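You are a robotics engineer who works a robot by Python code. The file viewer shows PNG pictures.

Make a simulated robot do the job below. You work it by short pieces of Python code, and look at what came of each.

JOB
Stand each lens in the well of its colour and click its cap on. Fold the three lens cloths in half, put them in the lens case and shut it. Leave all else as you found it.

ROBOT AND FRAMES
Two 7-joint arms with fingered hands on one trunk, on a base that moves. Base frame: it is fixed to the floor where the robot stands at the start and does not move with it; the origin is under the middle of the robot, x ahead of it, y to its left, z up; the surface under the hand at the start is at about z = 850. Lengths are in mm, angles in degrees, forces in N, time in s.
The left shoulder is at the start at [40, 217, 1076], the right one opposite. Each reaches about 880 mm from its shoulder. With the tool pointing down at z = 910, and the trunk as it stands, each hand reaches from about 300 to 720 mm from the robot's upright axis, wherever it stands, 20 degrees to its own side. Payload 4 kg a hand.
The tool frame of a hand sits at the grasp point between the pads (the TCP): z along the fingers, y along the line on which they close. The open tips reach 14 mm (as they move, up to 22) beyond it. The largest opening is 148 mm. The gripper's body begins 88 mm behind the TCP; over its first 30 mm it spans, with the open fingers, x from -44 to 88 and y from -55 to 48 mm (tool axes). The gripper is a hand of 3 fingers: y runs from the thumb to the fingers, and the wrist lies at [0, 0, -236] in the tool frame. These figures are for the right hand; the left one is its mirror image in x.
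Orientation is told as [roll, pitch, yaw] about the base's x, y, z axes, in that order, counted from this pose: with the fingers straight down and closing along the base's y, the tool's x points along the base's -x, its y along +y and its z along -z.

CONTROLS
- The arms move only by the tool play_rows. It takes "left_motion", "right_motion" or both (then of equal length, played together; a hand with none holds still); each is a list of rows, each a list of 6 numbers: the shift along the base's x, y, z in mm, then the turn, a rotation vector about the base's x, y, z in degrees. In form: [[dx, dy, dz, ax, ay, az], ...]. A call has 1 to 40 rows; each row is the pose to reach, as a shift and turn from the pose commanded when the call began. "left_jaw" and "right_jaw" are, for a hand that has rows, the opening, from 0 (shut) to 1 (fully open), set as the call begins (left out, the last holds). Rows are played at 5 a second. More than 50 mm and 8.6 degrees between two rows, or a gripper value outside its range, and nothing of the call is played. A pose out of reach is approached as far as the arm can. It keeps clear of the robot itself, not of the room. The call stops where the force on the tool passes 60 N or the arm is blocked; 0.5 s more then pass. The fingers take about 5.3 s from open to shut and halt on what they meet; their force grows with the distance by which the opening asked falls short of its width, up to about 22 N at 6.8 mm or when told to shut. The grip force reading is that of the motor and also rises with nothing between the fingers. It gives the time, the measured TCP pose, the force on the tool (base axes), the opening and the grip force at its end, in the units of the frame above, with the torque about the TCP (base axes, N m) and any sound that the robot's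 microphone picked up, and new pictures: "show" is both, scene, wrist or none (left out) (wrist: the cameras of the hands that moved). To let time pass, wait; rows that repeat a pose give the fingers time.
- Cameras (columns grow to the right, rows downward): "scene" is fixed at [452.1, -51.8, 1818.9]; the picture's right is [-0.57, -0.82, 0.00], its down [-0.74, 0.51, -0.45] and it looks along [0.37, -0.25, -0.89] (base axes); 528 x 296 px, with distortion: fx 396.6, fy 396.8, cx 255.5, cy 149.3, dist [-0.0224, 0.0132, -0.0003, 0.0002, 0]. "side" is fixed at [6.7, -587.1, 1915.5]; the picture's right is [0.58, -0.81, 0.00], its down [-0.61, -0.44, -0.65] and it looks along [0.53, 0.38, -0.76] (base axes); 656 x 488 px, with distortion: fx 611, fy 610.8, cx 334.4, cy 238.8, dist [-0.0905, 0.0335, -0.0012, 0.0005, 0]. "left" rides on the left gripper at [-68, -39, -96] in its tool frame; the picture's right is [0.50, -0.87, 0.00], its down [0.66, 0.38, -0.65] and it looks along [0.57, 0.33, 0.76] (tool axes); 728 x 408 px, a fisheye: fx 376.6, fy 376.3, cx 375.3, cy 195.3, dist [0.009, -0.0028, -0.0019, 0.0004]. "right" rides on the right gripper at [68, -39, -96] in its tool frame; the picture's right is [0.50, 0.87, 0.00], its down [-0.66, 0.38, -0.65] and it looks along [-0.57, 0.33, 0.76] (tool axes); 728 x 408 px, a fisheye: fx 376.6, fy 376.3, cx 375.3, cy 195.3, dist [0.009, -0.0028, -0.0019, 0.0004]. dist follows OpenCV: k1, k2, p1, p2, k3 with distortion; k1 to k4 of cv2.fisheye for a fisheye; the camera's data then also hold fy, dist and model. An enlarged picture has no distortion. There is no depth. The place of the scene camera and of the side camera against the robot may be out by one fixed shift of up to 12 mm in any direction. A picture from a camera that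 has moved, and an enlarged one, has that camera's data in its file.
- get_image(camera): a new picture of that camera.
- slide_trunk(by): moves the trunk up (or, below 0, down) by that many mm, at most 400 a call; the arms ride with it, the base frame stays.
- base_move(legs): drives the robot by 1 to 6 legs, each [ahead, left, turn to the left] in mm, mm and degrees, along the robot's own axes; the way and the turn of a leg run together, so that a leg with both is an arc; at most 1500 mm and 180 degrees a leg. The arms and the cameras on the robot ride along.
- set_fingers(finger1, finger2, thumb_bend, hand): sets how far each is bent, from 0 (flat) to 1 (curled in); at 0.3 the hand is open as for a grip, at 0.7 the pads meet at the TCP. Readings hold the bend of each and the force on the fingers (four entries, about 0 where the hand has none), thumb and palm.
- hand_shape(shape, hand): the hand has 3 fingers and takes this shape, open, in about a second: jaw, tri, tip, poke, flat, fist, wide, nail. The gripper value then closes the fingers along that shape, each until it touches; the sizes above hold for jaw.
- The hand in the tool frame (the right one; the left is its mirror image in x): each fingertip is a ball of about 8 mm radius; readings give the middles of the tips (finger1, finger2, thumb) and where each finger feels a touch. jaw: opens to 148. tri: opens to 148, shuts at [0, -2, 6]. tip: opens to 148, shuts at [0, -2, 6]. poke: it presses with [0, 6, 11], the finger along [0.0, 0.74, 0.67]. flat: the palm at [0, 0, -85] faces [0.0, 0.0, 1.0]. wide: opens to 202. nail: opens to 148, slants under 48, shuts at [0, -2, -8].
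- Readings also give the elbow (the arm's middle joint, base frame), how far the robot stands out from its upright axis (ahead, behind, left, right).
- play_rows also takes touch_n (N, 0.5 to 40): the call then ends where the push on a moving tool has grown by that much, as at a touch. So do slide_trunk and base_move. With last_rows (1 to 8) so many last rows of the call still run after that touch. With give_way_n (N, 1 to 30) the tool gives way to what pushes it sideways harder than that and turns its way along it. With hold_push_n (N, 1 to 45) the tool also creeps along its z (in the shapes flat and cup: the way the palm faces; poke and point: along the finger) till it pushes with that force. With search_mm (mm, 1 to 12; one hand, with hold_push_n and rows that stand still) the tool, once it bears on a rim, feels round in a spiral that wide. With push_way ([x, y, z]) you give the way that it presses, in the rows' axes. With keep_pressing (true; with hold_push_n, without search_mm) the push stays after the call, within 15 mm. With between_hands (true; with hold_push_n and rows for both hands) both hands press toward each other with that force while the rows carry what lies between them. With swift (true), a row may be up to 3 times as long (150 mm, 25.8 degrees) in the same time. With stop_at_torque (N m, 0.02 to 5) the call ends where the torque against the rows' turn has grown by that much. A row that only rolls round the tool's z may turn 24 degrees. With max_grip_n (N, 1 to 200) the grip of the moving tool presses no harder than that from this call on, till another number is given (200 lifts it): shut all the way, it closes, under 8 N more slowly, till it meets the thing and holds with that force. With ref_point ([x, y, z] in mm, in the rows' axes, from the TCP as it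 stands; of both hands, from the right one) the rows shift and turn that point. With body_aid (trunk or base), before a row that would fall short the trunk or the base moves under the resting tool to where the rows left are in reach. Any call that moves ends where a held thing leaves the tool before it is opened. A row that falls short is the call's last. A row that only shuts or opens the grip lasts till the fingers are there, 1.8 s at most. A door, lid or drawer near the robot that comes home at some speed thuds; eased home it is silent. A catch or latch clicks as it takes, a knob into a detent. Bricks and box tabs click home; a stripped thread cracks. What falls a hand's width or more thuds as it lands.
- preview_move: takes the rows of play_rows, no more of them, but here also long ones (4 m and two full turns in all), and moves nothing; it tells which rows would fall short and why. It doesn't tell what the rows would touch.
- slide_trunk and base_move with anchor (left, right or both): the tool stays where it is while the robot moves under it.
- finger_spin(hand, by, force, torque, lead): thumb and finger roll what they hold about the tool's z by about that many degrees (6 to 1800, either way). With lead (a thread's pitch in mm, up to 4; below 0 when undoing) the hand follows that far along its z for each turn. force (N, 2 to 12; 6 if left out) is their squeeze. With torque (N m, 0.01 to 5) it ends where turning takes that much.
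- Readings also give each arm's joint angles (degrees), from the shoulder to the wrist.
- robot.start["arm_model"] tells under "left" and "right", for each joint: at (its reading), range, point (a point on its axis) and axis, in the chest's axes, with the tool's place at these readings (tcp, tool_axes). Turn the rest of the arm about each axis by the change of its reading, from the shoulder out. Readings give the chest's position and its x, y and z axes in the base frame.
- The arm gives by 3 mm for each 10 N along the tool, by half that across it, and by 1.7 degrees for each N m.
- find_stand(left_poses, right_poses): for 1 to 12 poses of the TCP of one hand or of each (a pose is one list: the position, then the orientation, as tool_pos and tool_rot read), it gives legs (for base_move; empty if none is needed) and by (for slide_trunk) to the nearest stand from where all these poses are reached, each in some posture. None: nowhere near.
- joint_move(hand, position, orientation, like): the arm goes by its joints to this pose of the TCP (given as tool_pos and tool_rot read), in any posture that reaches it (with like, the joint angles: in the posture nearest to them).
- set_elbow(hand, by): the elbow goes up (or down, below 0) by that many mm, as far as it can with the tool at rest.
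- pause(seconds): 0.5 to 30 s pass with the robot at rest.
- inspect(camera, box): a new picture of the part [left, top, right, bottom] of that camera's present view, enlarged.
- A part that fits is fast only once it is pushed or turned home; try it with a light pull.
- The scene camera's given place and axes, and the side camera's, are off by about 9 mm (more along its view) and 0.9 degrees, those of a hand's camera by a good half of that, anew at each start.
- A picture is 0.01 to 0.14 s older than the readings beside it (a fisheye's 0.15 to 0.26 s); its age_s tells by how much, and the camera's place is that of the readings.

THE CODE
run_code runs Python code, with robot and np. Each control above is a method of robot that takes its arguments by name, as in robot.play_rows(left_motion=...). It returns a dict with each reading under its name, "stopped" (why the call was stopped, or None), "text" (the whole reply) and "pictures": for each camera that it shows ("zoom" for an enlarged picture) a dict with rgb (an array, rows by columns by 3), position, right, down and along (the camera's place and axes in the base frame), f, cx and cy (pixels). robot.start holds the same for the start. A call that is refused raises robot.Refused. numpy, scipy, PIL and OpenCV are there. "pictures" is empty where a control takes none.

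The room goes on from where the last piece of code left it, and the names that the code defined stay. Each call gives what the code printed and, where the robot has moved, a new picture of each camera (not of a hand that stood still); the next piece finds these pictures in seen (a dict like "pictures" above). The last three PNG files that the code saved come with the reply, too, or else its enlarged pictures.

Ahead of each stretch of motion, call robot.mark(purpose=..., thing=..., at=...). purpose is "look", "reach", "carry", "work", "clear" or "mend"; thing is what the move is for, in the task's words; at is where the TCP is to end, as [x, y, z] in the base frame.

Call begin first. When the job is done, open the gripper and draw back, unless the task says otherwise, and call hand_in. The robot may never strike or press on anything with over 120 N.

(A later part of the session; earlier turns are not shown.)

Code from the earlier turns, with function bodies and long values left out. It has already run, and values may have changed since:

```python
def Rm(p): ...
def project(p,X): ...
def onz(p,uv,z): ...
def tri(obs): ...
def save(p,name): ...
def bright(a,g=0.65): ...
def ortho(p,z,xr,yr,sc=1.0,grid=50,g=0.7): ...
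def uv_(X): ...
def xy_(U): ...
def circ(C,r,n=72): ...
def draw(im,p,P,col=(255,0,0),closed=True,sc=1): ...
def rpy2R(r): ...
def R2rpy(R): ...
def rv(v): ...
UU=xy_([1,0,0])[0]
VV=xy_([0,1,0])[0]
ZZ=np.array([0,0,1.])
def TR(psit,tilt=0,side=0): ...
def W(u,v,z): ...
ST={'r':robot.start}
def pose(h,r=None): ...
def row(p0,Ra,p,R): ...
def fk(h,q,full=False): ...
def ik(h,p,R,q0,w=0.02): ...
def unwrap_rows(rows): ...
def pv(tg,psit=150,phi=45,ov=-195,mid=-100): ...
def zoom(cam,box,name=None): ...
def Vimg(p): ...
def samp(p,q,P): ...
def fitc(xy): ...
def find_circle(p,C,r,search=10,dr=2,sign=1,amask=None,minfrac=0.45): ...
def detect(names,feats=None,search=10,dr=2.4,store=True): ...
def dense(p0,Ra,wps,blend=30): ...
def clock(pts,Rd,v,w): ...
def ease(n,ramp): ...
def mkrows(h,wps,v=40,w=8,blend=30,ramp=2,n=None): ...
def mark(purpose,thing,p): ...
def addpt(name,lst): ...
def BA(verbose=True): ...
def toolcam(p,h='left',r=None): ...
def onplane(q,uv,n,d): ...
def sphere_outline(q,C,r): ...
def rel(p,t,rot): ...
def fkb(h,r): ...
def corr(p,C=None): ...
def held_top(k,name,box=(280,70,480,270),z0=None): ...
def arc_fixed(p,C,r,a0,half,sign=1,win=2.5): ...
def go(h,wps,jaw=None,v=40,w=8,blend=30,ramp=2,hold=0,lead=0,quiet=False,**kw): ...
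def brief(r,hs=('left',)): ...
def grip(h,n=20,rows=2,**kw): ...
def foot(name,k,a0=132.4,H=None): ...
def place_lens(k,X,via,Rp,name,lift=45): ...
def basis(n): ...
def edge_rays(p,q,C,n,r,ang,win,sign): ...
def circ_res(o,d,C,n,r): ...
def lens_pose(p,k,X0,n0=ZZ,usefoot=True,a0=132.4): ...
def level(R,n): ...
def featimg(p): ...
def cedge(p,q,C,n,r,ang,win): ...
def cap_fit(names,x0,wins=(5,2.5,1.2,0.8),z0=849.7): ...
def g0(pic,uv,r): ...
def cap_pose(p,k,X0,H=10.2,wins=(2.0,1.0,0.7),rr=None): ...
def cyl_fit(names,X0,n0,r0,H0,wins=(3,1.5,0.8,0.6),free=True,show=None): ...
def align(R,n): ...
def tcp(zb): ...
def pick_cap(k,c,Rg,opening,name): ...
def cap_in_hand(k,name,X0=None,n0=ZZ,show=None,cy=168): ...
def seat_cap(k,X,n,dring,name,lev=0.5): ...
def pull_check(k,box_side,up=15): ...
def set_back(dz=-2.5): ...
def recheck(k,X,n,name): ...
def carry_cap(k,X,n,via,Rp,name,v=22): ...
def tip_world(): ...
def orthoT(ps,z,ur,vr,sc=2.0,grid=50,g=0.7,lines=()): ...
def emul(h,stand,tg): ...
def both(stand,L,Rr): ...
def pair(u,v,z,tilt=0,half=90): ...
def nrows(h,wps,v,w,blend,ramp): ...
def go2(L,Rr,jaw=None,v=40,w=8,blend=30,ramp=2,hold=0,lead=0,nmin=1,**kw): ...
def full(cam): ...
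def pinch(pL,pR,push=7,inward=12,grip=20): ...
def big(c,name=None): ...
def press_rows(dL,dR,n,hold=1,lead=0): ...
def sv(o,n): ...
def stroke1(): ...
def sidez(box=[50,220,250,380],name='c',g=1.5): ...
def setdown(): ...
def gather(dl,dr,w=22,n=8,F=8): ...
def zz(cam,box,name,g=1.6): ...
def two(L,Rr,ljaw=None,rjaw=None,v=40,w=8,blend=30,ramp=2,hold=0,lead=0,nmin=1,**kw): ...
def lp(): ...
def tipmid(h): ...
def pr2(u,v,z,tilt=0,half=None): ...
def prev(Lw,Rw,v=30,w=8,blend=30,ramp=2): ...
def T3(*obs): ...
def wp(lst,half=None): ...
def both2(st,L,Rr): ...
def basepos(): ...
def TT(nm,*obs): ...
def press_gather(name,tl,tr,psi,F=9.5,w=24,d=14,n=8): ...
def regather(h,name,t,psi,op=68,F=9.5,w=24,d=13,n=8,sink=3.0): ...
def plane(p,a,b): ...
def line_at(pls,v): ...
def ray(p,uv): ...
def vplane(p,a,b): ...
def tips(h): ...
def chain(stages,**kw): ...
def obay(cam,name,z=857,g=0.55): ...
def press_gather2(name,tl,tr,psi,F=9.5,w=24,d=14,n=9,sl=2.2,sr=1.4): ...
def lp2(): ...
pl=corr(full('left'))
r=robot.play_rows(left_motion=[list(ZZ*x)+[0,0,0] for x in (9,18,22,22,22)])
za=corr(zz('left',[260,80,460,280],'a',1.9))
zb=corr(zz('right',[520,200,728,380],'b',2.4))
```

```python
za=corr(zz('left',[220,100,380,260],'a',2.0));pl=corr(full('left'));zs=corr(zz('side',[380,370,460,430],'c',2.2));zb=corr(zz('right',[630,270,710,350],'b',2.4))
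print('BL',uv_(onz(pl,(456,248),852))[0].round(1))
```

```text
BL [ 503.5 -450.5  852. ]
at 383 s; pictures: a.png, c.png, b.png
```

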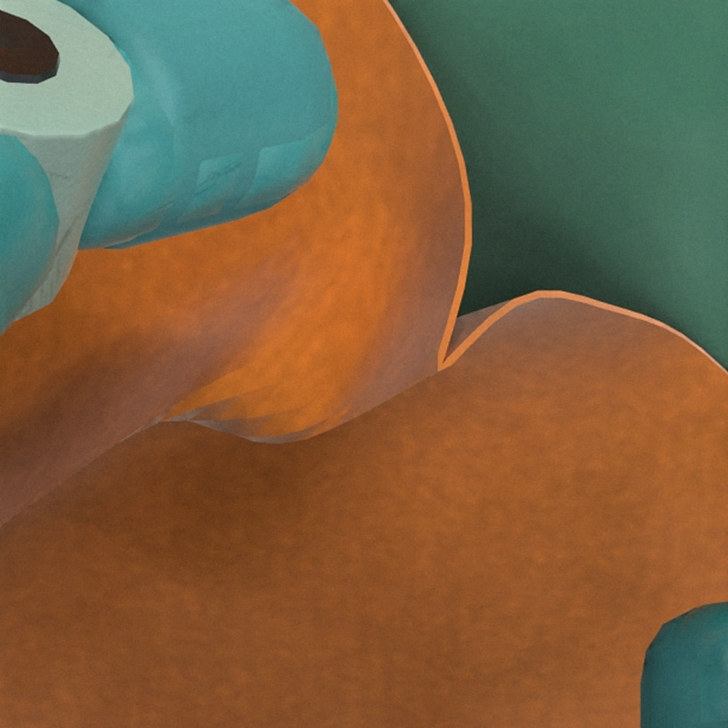

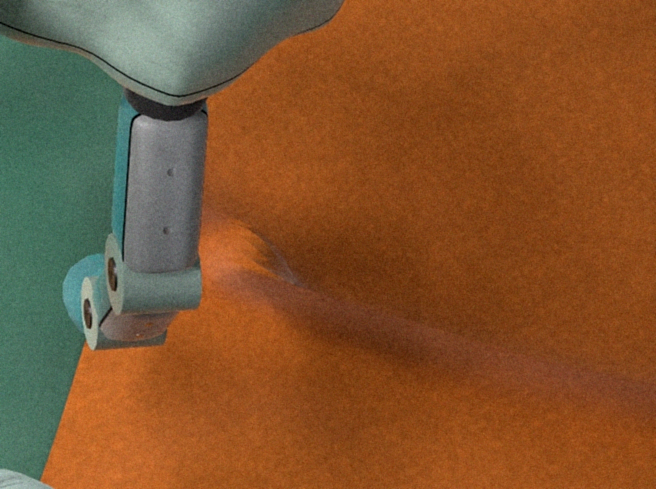

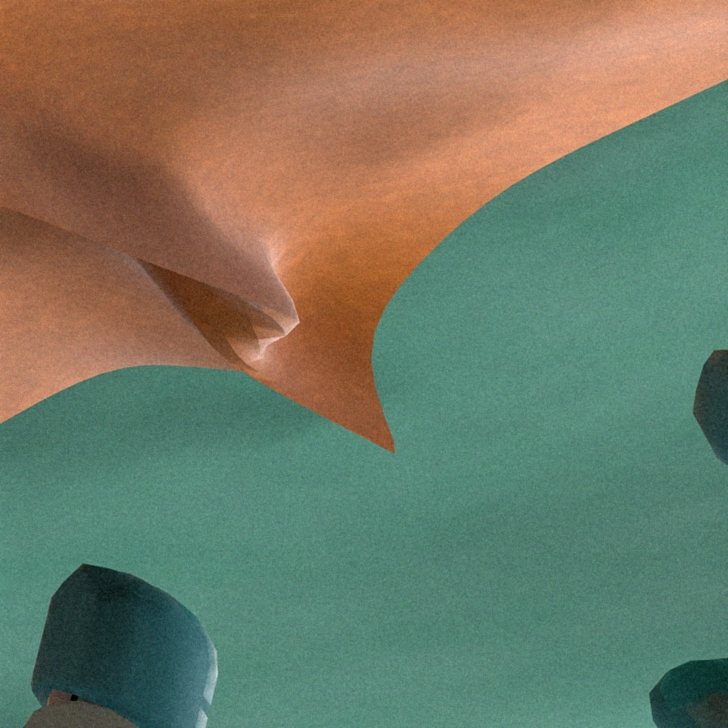

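```python
TT('crest end',(za,(441,368)),(zb,(394,452)))
TT('kink back',(za,(285,442)),(zb,(262,358)))
TT('junction',(za,(170,420)),(zb,(140,260)))
print('FL',uv_(onz(corr(full('side')),(383,433),852))[0].round(1))
```

```text
crest end [ 403.3 -478.   878.3] [0.3, 0.3]
kink back [ 404.3 -498.6  872.3] [0.7, 0.7]
junction [ 403.1 -513.3  862.1] [1.3, 1.3]
FL [ 329.7 -473.1  852. ]
at 383 s; pictures: none, as the robot has not moved
```

```python
R_=TR(180,0,4);t_=W(404,-486.5,869.3)
mark('reach','orange lens cloth',t_)
go('left',[(W(404.5,-484,896),R_,10),(t_,R_)],jaw=35,v=9,ramp=2,blend=10,hold=1);print(tips('left'))
mark('work','orange lens cloth',t_)
r=robot.set_fingers(finger1=0.725,finger2=0.725,hand='left');ST['r']=r;brief(r,('left',));print(r['left_bend'],tips('left'))
big('left');za=corr(zz('left',[280,70,460,250],'a',1.9));zb=corr(zz('right',[590,250,728,380],'b',2.4))
```

```text
left t 384.8 uvz [ 404.6 -486.8  869.1] rot [-4.2, 0.1, -167.3] F [0.0, -0.2, 0.2] T [0.03, 0.0, 0.03] w 33.8 grip 0.2
  tips [[-20.7, 11.9, 6.0], [21.5, 13.3, 6.2], [-0.3, -26.0, 6.6]] ff [0.1, 0.0, 0.0, 0.1, 0.1, 0.0] q [88.5, 16.3, -82.6, 111.8, -133.3, 126.2, 141.5] 
[[ 384.  -498.4  862.2]
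 [ 426.2 -499.5  862. ]
 [ 404.2 -460.4  864.4]]
left t 385.8 uvz [ 404.7 -487.4  869.3] rot [-4.1, 0.2, -167.3] F [0.4, -2.0, 0.7] T [0.02, -0.03, 0.03] w 16.1 grip 0.0
  tips [[-9.3, 3.2, 5.9], [8.3, 3.7, 6.4], [-0.3, -26.0, 6.6]] ff [0.1, 0.0, 0.0, 0.0, 0.1, 0.1] q [88.5, 16.3, -82.6, 111.7, -133.3, 126.2, 141.5] 
   left_mean force : [-0.08, -0.68, 0.43]
[0.69, 0.7, 0.61] [[ 395.4 -490.2  863.2]
 [ 413.  -490.6  862.7]
 [ 404.3 -461.   864.6]]
at 386 s; pictures: scene, left, side, v_left.png, a.png, b.png
```

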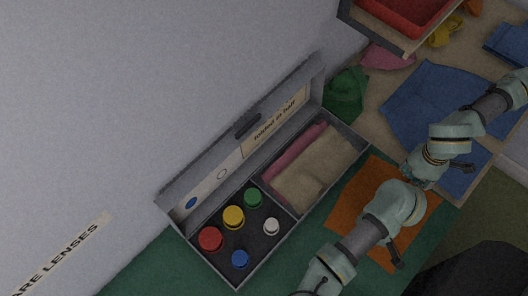

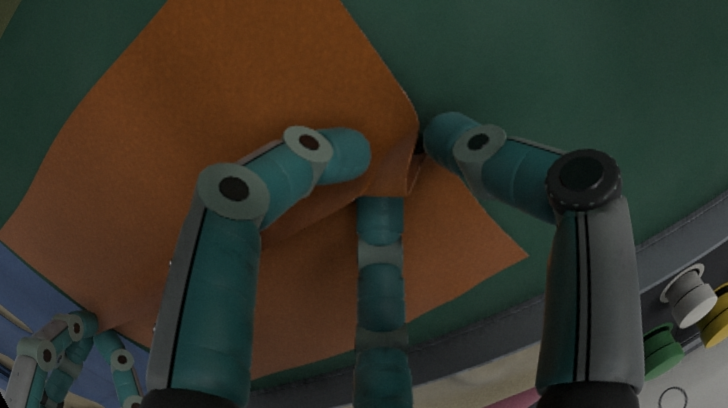

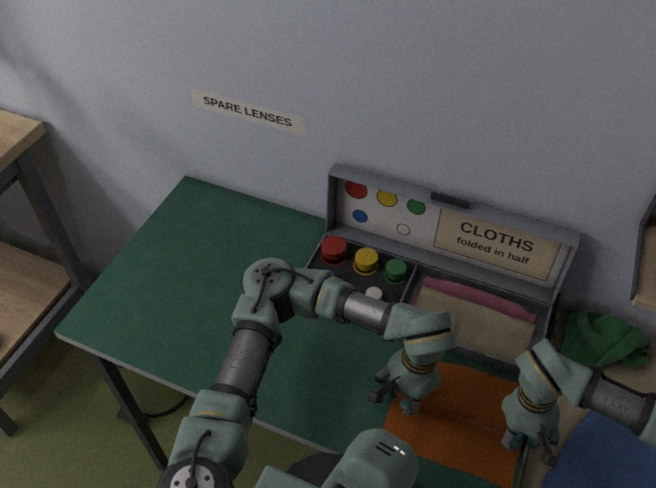

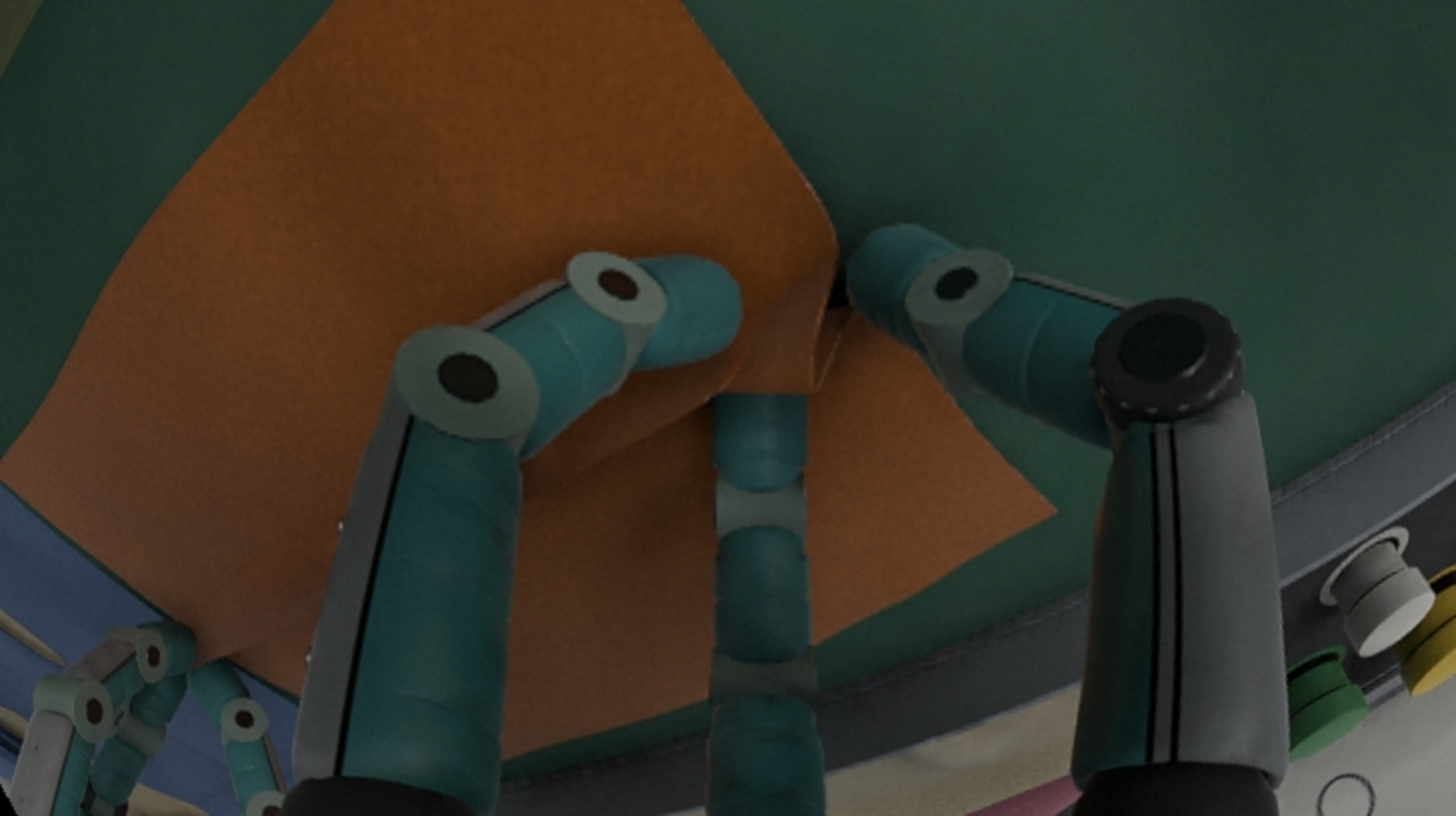

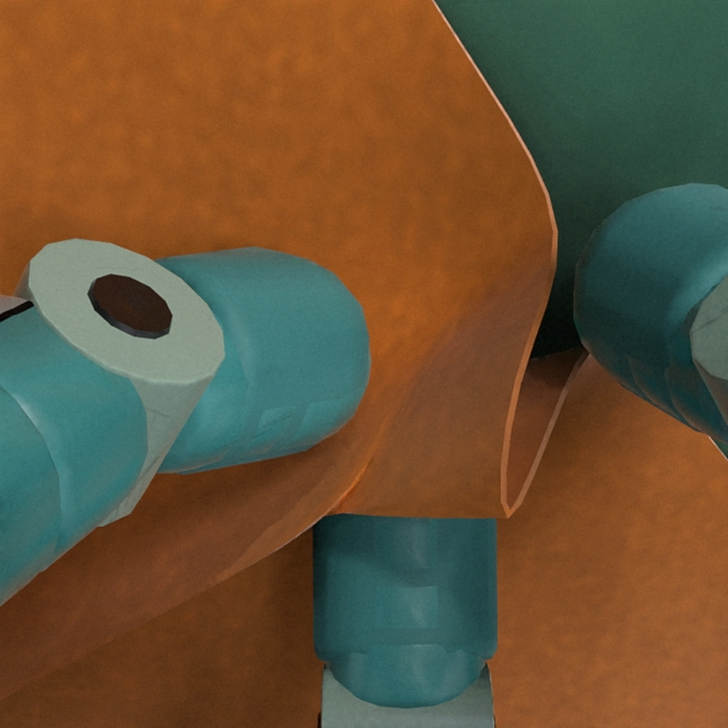

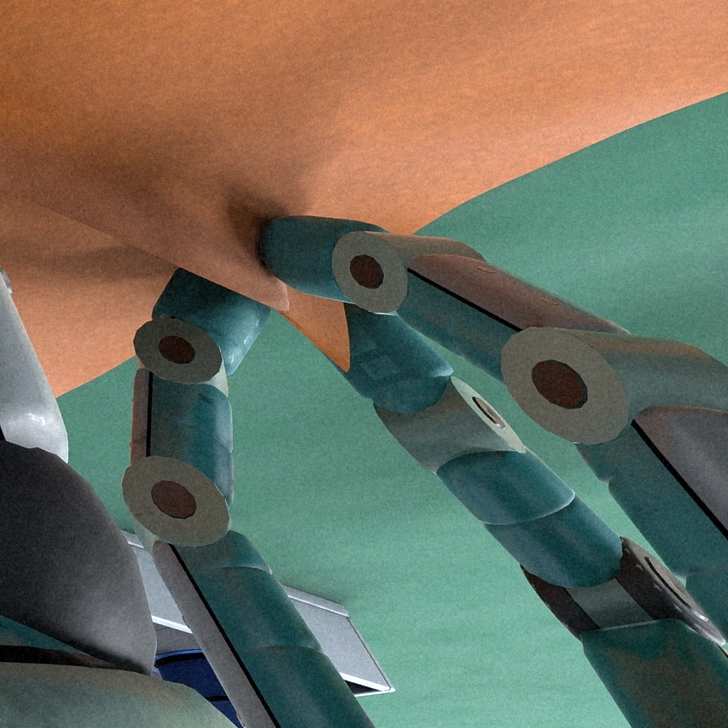

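```python
H=107.5
Lw=[(W(405,-489,885),TR(180,0,3),8),(W(410,-482,965),TR(180),30),(W(455,-558+H,1018),TR(180,1))]
Rw=[(W(408,-704,887),TR(0,0,-3),8),(W(410,-697,965),TR(0),30),(W(455,-558-H,1018),TR(0,1))]
mark('work','orange lens cloth',Lw[-1][0])
two(Lw,Rw,v=13,ramp=3,hold=1)
print(uv_(tipmid('left'))[0],uv_(tipmid('right'))[0])
big('left');big('right');zc=sidez([360,260,580,440])
```

```text
left t 389.5 uvz [ 454.4 -449.5 1017.3] rot [0.3, 0.9, -167.8] F [-0.4, -0.8, 0.0] T [0.08, -0.08, 0.01] w 14.5 grip 0.1
  tips [[-7.6, 2.8, 6.1], [8.0, 3.3, 4.5], [-0.3, -26.0, 6.6]] ff [0.1, 0.1, 0.0, 0.0, 0.1, 0.0] q [105.4, 22.1, -78.3, 98.7, -121.7, 131.4, 122.2] 
right t 389.5 uvz [ 455.5 -665.2 1018.4] rot [0.0, -0.7, 12.2] F [0.3, -0.1, 0.1] T [0.02, 0.06, 0.01] w 10.2 grip 0.1
  tips [[7.9, 3.8, 5.8], [-7.9, 2.1, 4.6], [0.3, -20.3, 5.8]] ff [0.0, 0.1, 0.0, 0.0, 0.0, 0.1] q [114.6, 34.0, -91.6, 102.7, -109.0, 119.7, 118.9] 
[ 454.65761848 -452.5360909  1012.01983567] [ 455.55169635 -662.27562192 1013.20038808]
at 392 s; pictures: scene, right, left, side, v_left.png, v_right.png, c.png
```

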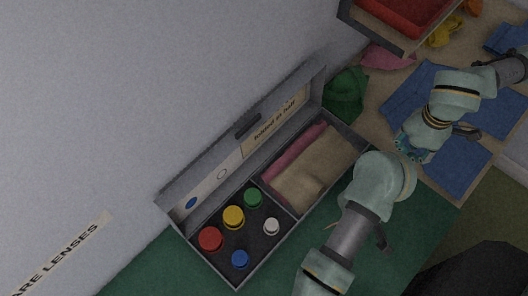

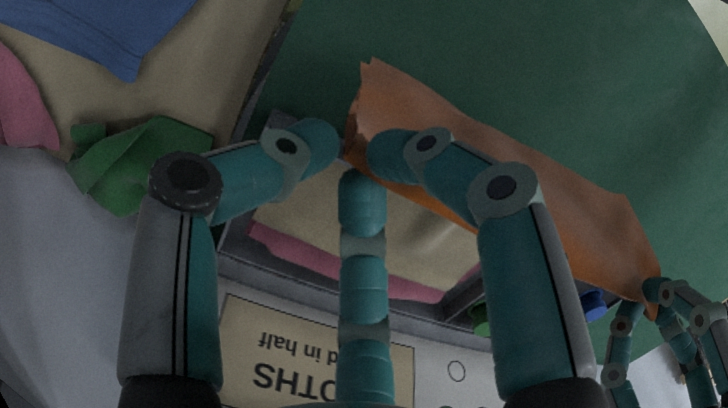

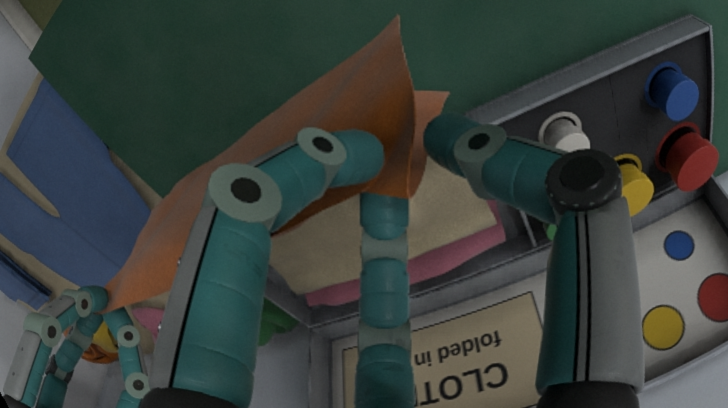

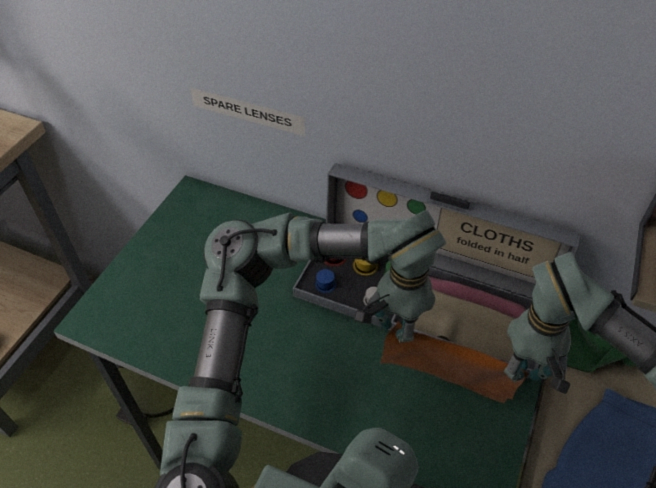

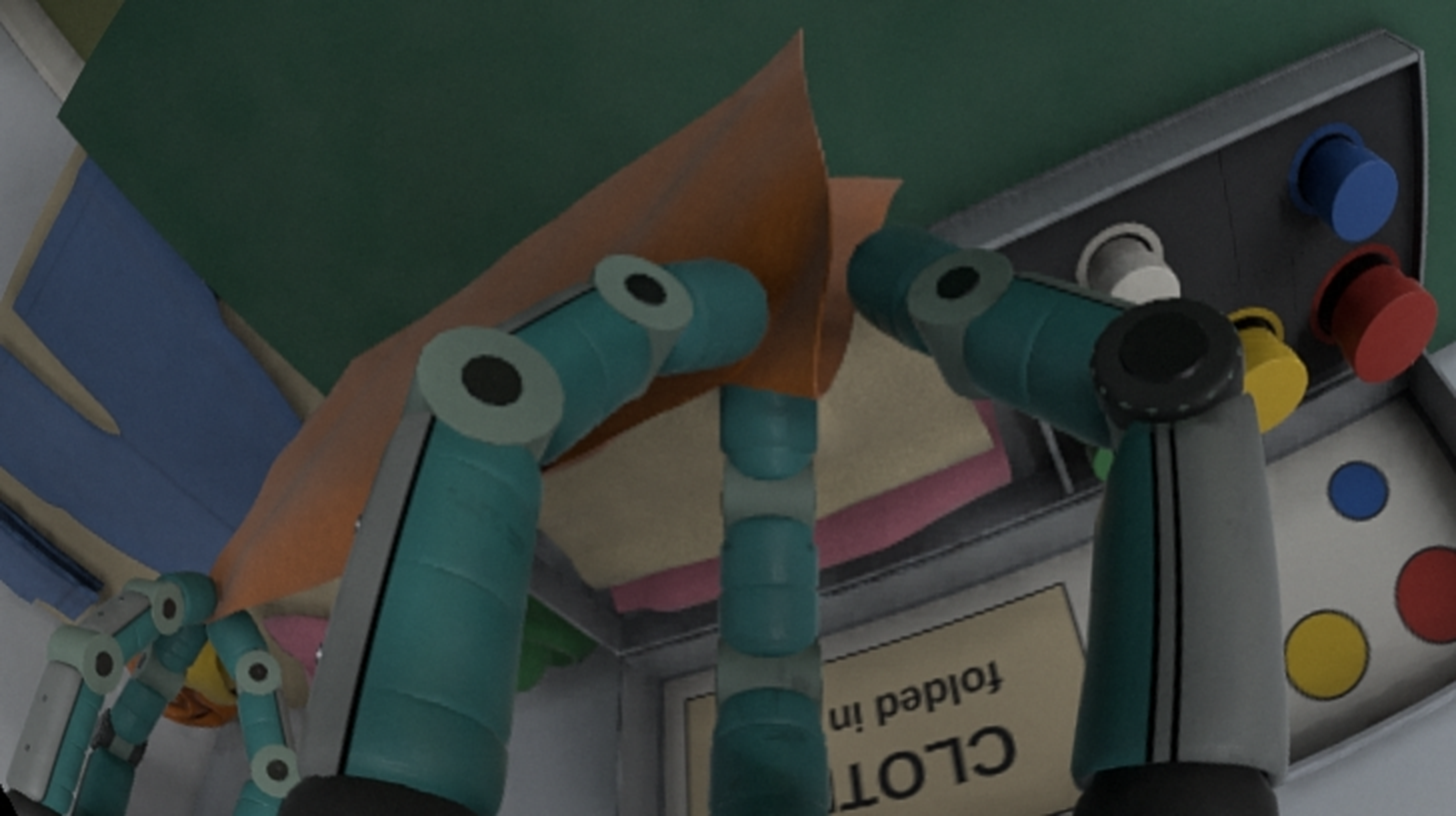

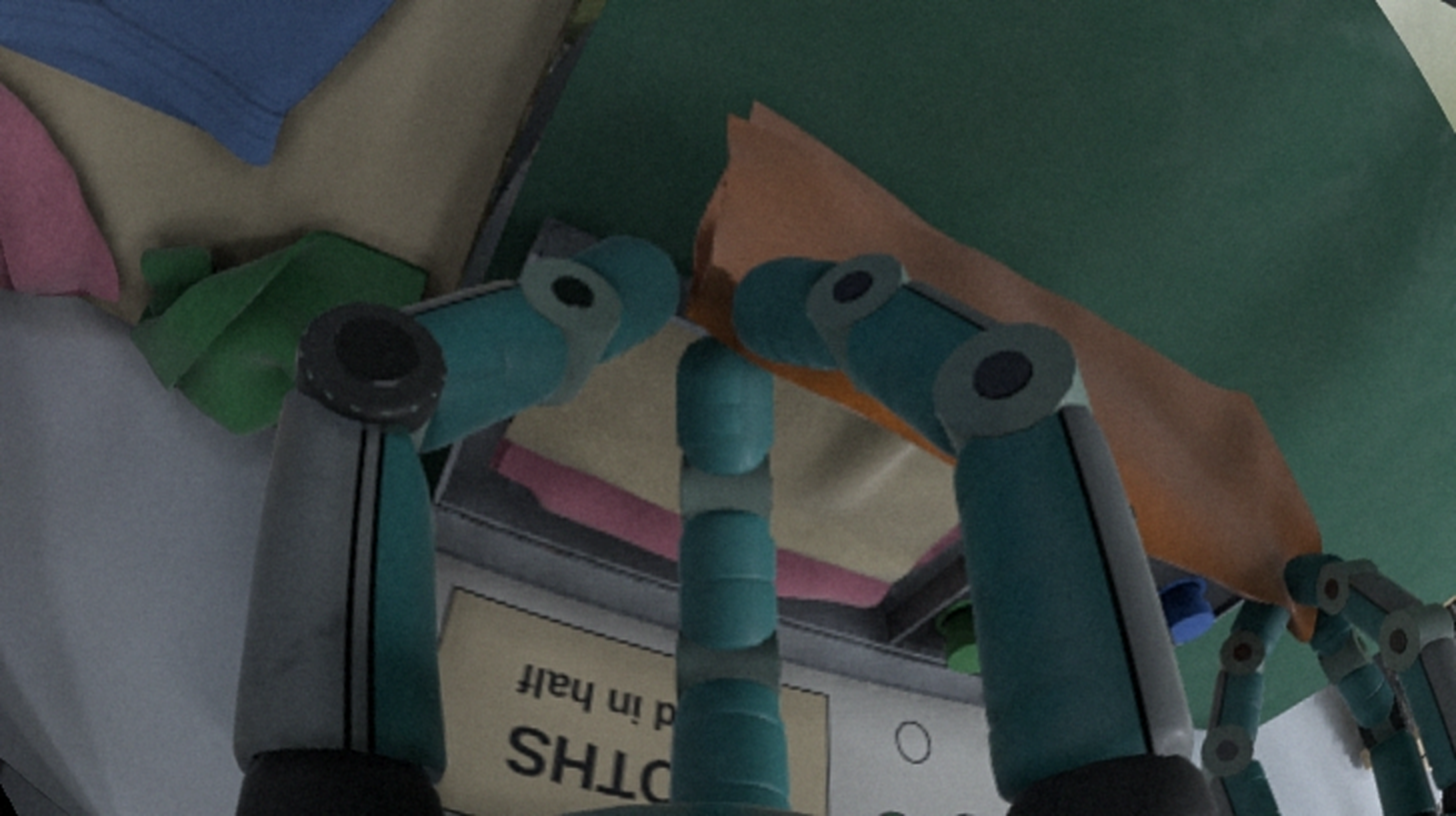

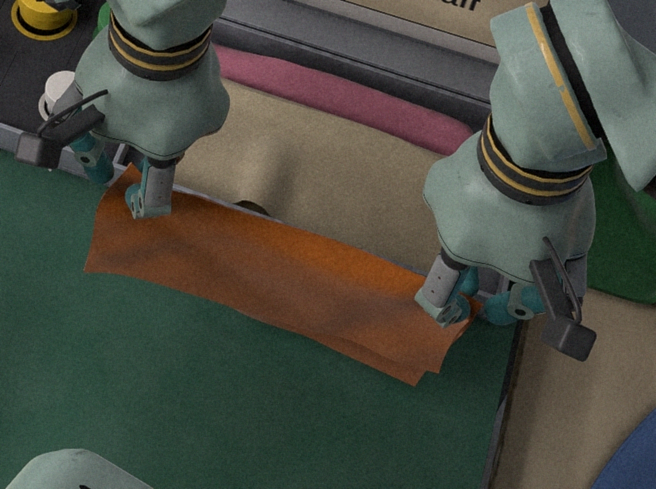

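```python
VC=-563
L,Rr=wp([(500,VC,1005,2),(548,VC,993,4),(603,VC,965,7),(652,VC,932,10),(688,VC,901,12)])
a=chain([(L,Rr,16)])
print(len(a['left_motion']),robot.preview_move(**a)['text'].split('\n')[0])
mark('carry','orange lens cloth',L[-1][0])
r=robot.play_rows(**a);ST['r']=r;brief(r,('left','right'))
big('left');zc=sidez([380,230,580,400],'b',1.8);sv(orthoT([zoom('side',[390,250,560,380])],860,(530,730),(-720,-390),2.5,50,0.55),'c')
```

```text
21 every row is in reach
left t 400.9 uvz [ 688.5 -456.2  901.8] rot [-0.2, 11.7, -167.6] F [-0.7, -0.1, 0.5] T [-0.01, -0.08, 0.01] w 14.5 grip 0.1
  tips [[-7.6, 2.8, 6.1], [8.0, 3.3, 4.5], [-0.3, -26.0, 6.6]] ff [0.1, 0.0, 0.1, 0.1, 0.1, 0.0] q [94.7, 4.3, -87.1, 43.7, -129.9, 104.5, 96.8] 
right t 400.9 uvz [ 687.2 -670.2  901.1] rot [-0.1, -12.2, 12.7] F [0.2, 0.3, -0.1] T [-0.04, 0.03, 0.03] w 10.0 grip 0.0
  tips [[9.5, 3.4, 5.6], [-6.9, 2.3, 5.5], [0.3, -20.3, 5.8]] ff [0.1, 0.1, 0.0, 0.0, 0.1, 0.0] q [98.3, 16.9, -96.9, 54.0, -118.1, 97.2, 97.1]
at 401 s; pictures: scene, right, left, side, v_left.png, b.png, c.png
```

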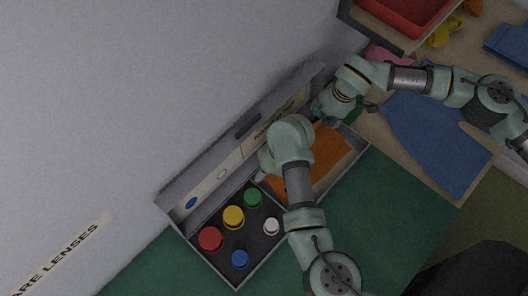

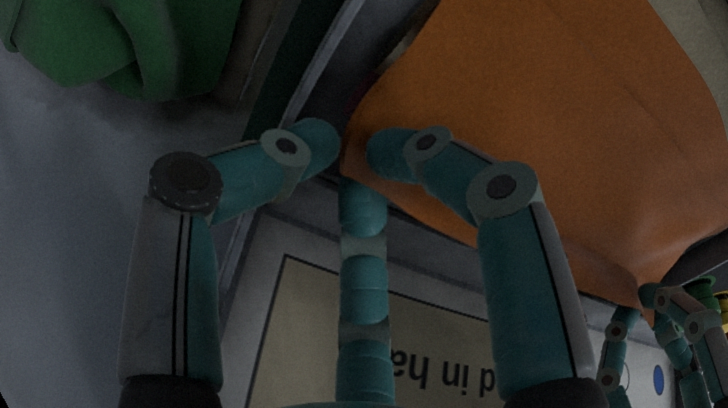

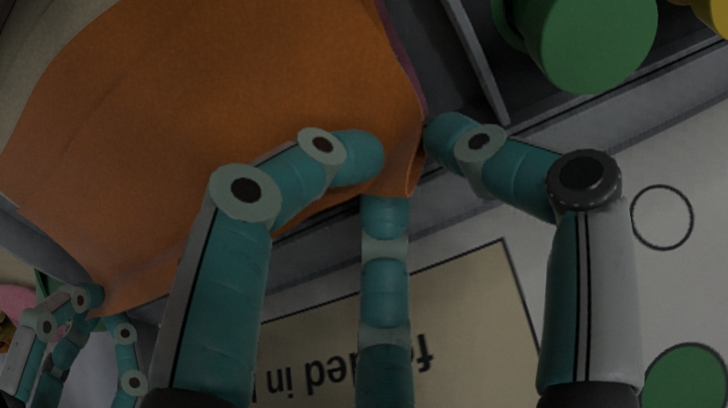

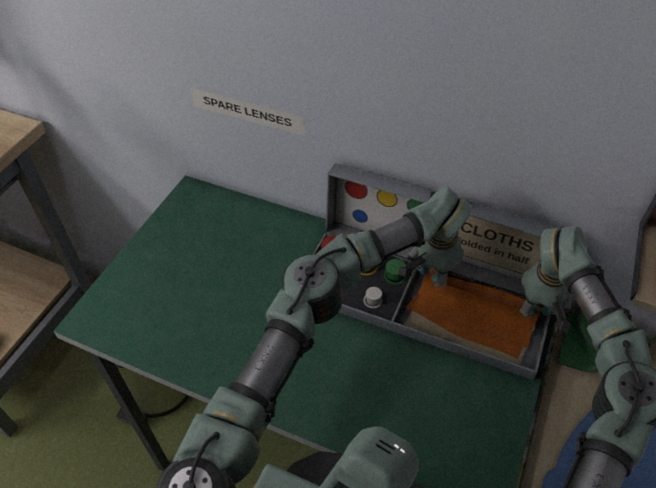

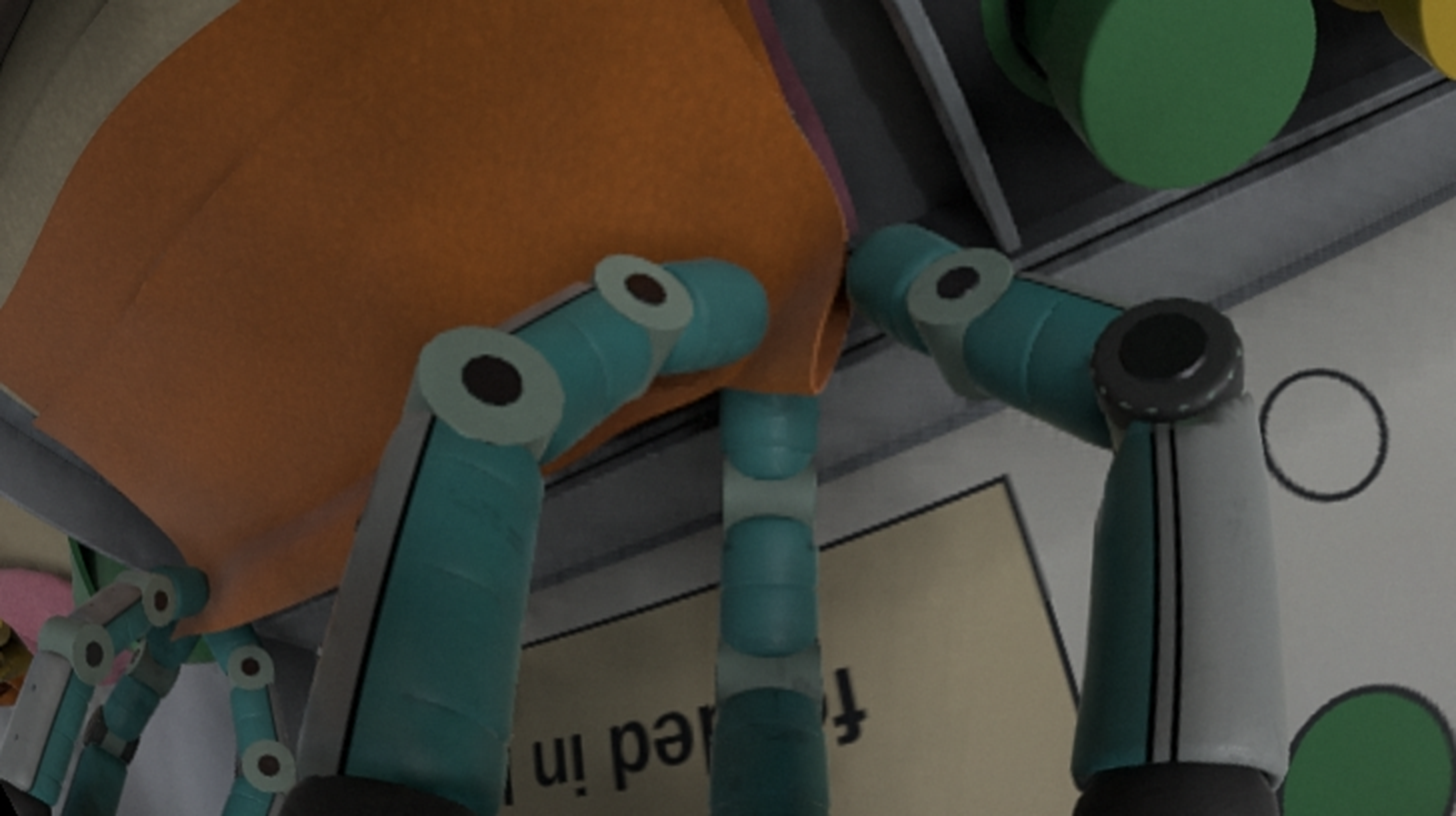

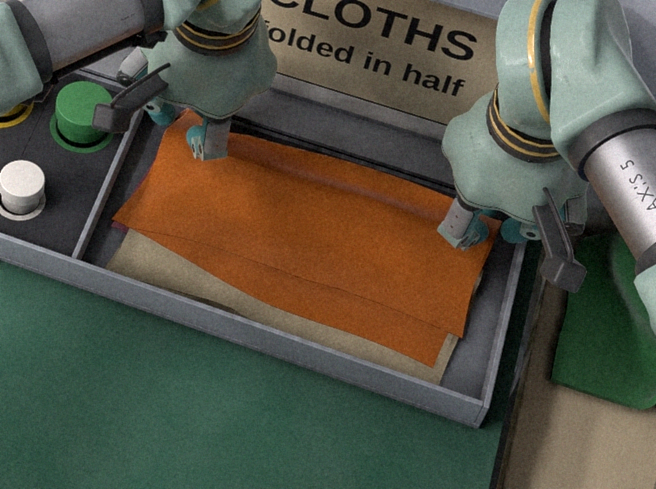

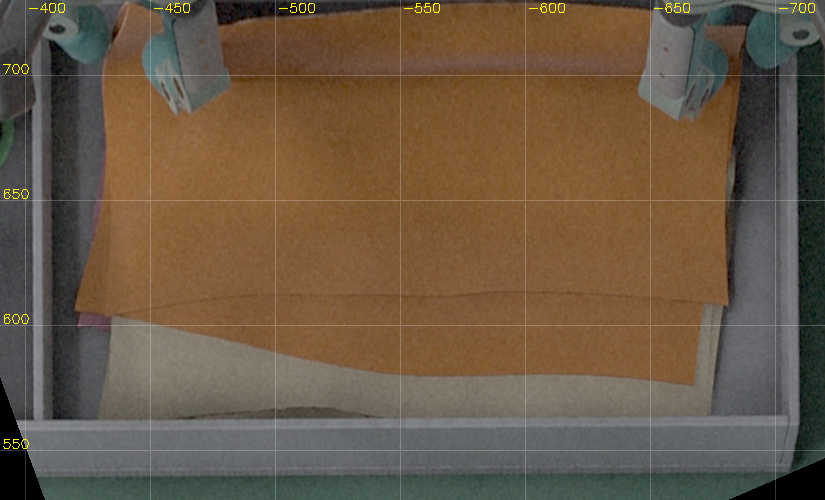

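```python
L=[(W(691,-456,930),TR(180,12),8),(W(668,-478,932),TR(180,11),8),(W(648,-490,910),TR(180,11))]
Rr=[(W(689,-670,926),TR(0,12),8),(W(668,-656,930),TR(0,11),8),(W(650,-648,910),TR(0,11))]
mark('clear','orange lens cloth',L[-1][0])
two(L,Rr,ljaw=24,rjaw=22,v=9,blend=8,ramp=2,lead=3,hold=2)
big('left');big('right');sv(orthoT([zoom('scene',[240,100,380,230])],870,(530,730),(-720,-390),2.5,50,0.55),'c')
```

```text
left t 404.6 uvz [ 647.  -489.7  909.7] rot [0.1, 11.3, -167.4] F [-0.1, 0.1, 0.9] T [-0.02, 0.02, 0.03] w 23.1 grip 0.1
  tips [[-16.6, 10.4, 6.2], [16.8, 11.1, 6.4], [0.4, -20.7, 6.1]] ff [0.1, 0.0, 0.0, 0.0, 0.0, 0.0] q [94.4, 6.3, -84.6, 58.1, -133.8, 109.6, 106.5] 
right t 404.6 uvz [ 649.9 -648.8  910. ] rot [0.0, -11.3, 12.1] F [0.7, 0.0, 0.4] T [0.0, 0.14, 0.03] w 22.3 grip 0.0
  tips [[17.5, 10.0, 6.1], [-16.7, 8.5, 6.2], [1.0, -18.8, 6.1]] ff [0.0, 0.0, 0.1, 0.1, 0.0, 0.1] q [100.0, 19.7, -96.6, 66.7, -119.2, 99.6, 106.4] 
   left_mean force : [-0.04, 0.16, 0.65]
   right_mean force : [0.59, -0.06, 0.24]
at 405 s; pictures: scene, right, left, side, v_left.png, v_right.png, c.png
```

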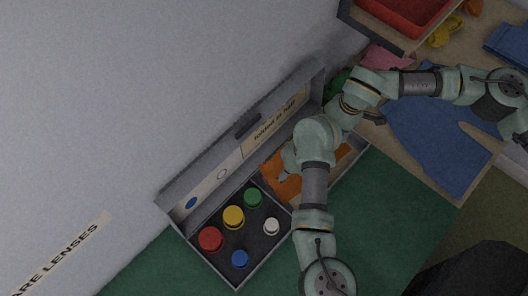

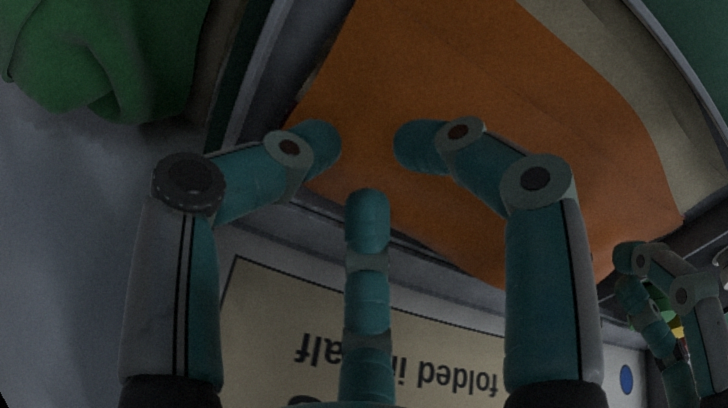

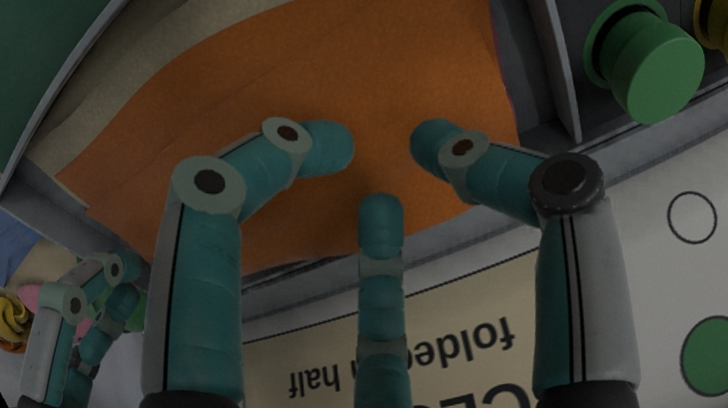

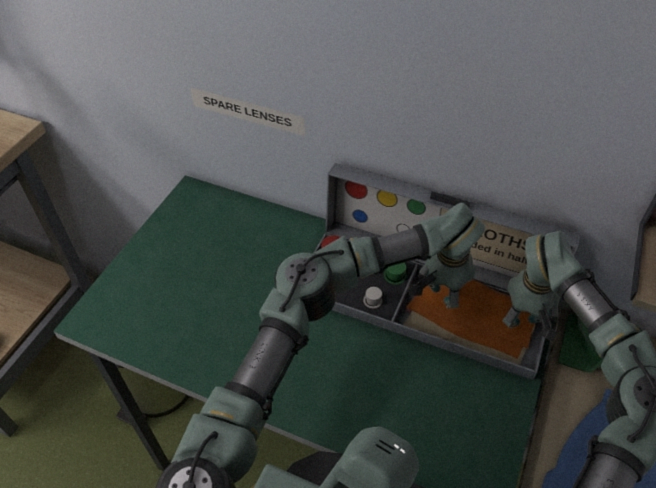

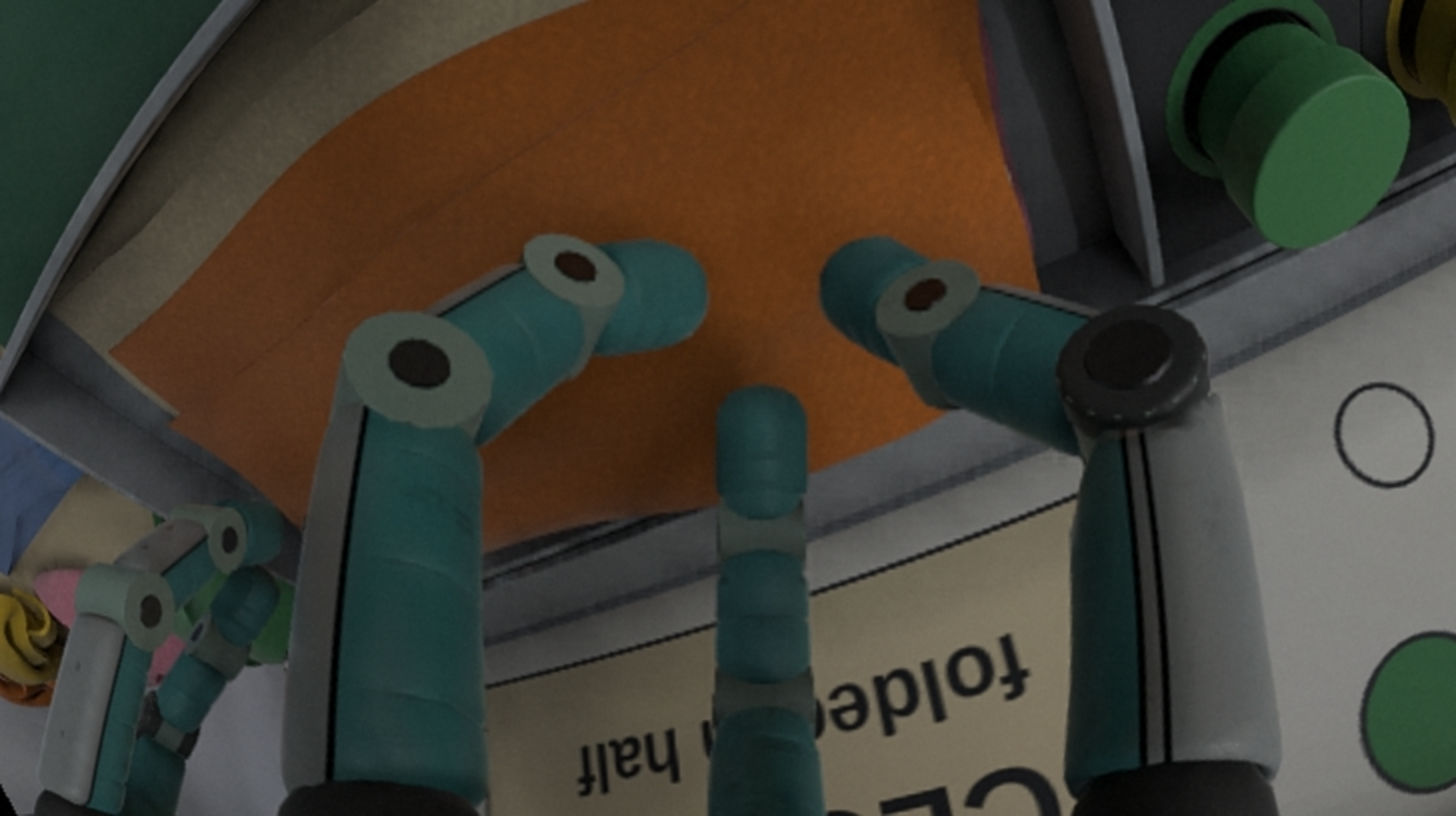

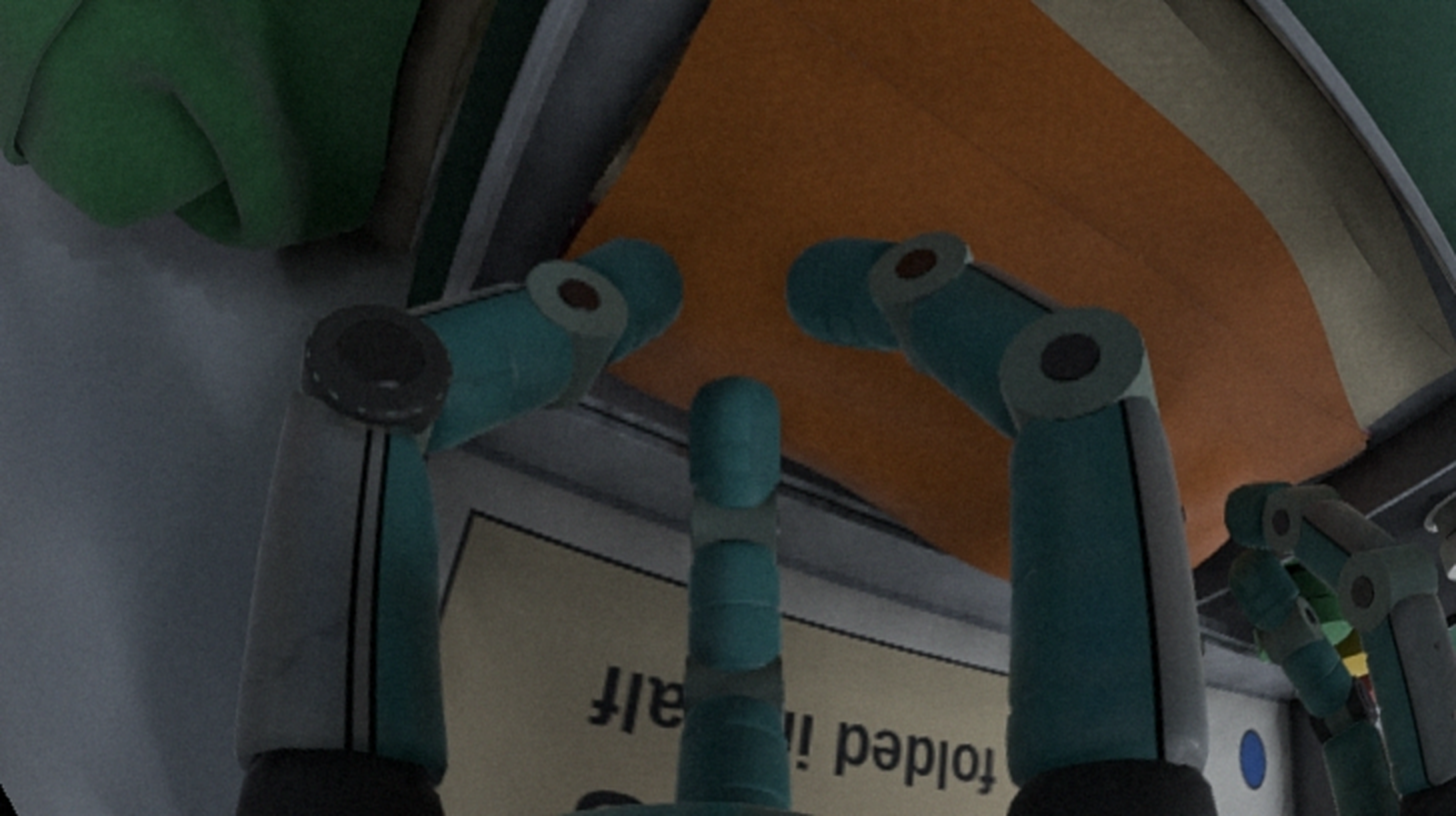

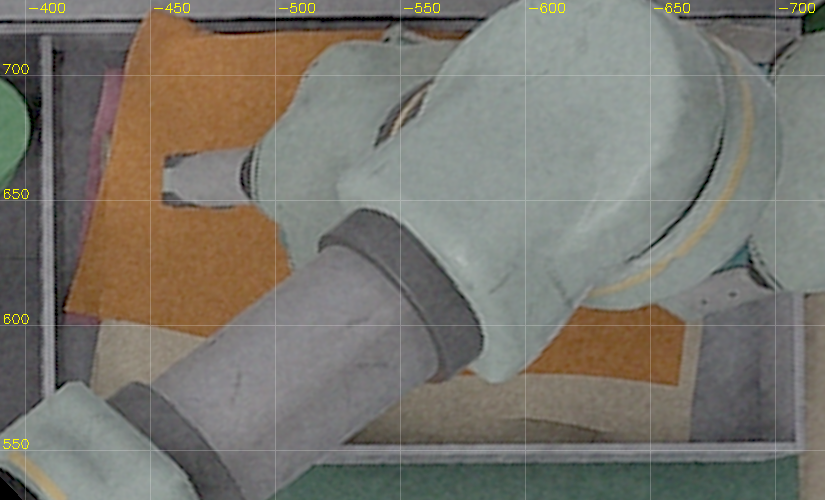

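```python
mark('work','orange lens cloth',W(620,-490,877))
two([(W(646,-490,877.5),TR(180,11))],[(W(648,-648,877.5),TR(0,11))],v=9,ramp=2)
r=robot.play_rows(left_motion=[[0]*6]*3,right_motion=[[0]*6]*3,hold_push_n=3);ST['r']=r;brief(r,('left','right'))
a=press_rows(-UU*26,-UU*34,9,hold=1)
r=robot.play_rows(**a,hold_push_n=3);ST['r']=r;brief(r,('left','right'))
obay('left','a',860);obay('right','b',860);sv(orthoT([zoom('side',[390,250,560,380])],860,(530,730),(-720,-390),2.5,50,0.55),'c')
```

```text
left t 406.9 uvz [ 646.9 -489.7  877.7] rot [0.1, 11.3, -167.5] F [-0.5, -0.3, 1.3] T [0.02, -0.05, 0.04] w 23.2 grip 0.1
  tips [[-16.6, 10.4, 6.2], [16.8, 11.1, 6.4], [0.4, -20.7, 6.1]] ff [0.1, 0.0, 0.1, 0.0, 0.0, 0.0] q [91.1, 6.7, -84.7, 59.3, -134.9, 106.9, 108.7] 
right t 406.9 uvz [ 647.4 -647.3  877.3] rot [0.1, -11.2, 12.7] F [0.6, -0.1, 1.0] T [0.01, 0.13, 0.01] w 22.2 grip 0.0
  tips [[17.5, 10.0, 6.1], [-16.7, 8.5, 6.2], [1.0, -18.8, 6.1]] ff [0.1, 0.0, 0.1, 0.0, 0.1, 0.0] q [96.7, 20.3, -96.5, 68.5, -120.5, 96.7, 108.6] 
left t 408.1 uvz [ 646.8 -490.3  876.8] rot [0.1, 11.3, -167.5] F [-1.3, -0.5, 2.4] T [0.02, -0.17, 0.02] w 22.9 grip 0.1
  tips [[-16.6, 10.4, 6.2], [16.8, 11.1, 6.4], [0.4, -20.7, 6.1]] ff [0.0, 0.0, 0.0, 0.1, 0.1, 0.0] q [91.0, 6.6, -84.7, 59.1, -135.0, 106.7, 108.7] 
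right t 408.1 uvz [ 647.4 -647.3  876.4] rot [0.1, -11.2, 12.7] F [-0.1, -0.3, 2.4] T [0.09, 0.13, 0.04] w 21.4 grip 0.1
  tips [[15.7, 9.5, 5.7], [-16.7, 8.5, 6.2], [1.0, -18.8, 6.1]] ff [0.0, 0.1, 0.0, 0.0, 0.1, 0.0] q [96.6, 20.3, -96.5, 68.4, -120.4, 96.6, 108.5] 
   left_mean force : [-0.94, -0.23, 1.85]
   right_mean force : [0.28, -0.34, 1.39]
left t 411.0 uvz [ 622.  -489.9  875.4] rot [0.2, 11.4, -167.4] F [2.0, -0.3, 6.2] T [0.0, -0.01, 0.06] w 23.2 grip 0.1
  tips [[-16.1, 8.7, 5.1], [17.4, 10.0, 5.9], [0.4, -20.7, 6.1]] ff [0.0, 0.0, 0.0, 0.0, 0.0, 0.0] q [90.6, 9.9, -84.7, 68.8, -136.0, 108.2, 114.3] 
right t 411.0 uvz [ 615.4 -647.   876.3] rot [0.0, -11.2, 12.6] F [2.6, 0.8, 5.8] T [0.03, 0.13, 0.01] w 22.1 grip 0.1
  tips [[17.1, 8.9, 5.5], [-16.7, 8.5, 6.2], [1.0, -18.8, 6.1]] ff [0.1, 0.0, 0.1, 0.0, 0.0, 0.0] q [97.0, 24.1, -96.3, 79.2, -122.1, 97.5, 115.2]
at 411 s; pictures: scene, right, left, side, a.png, b.png, c.png
```

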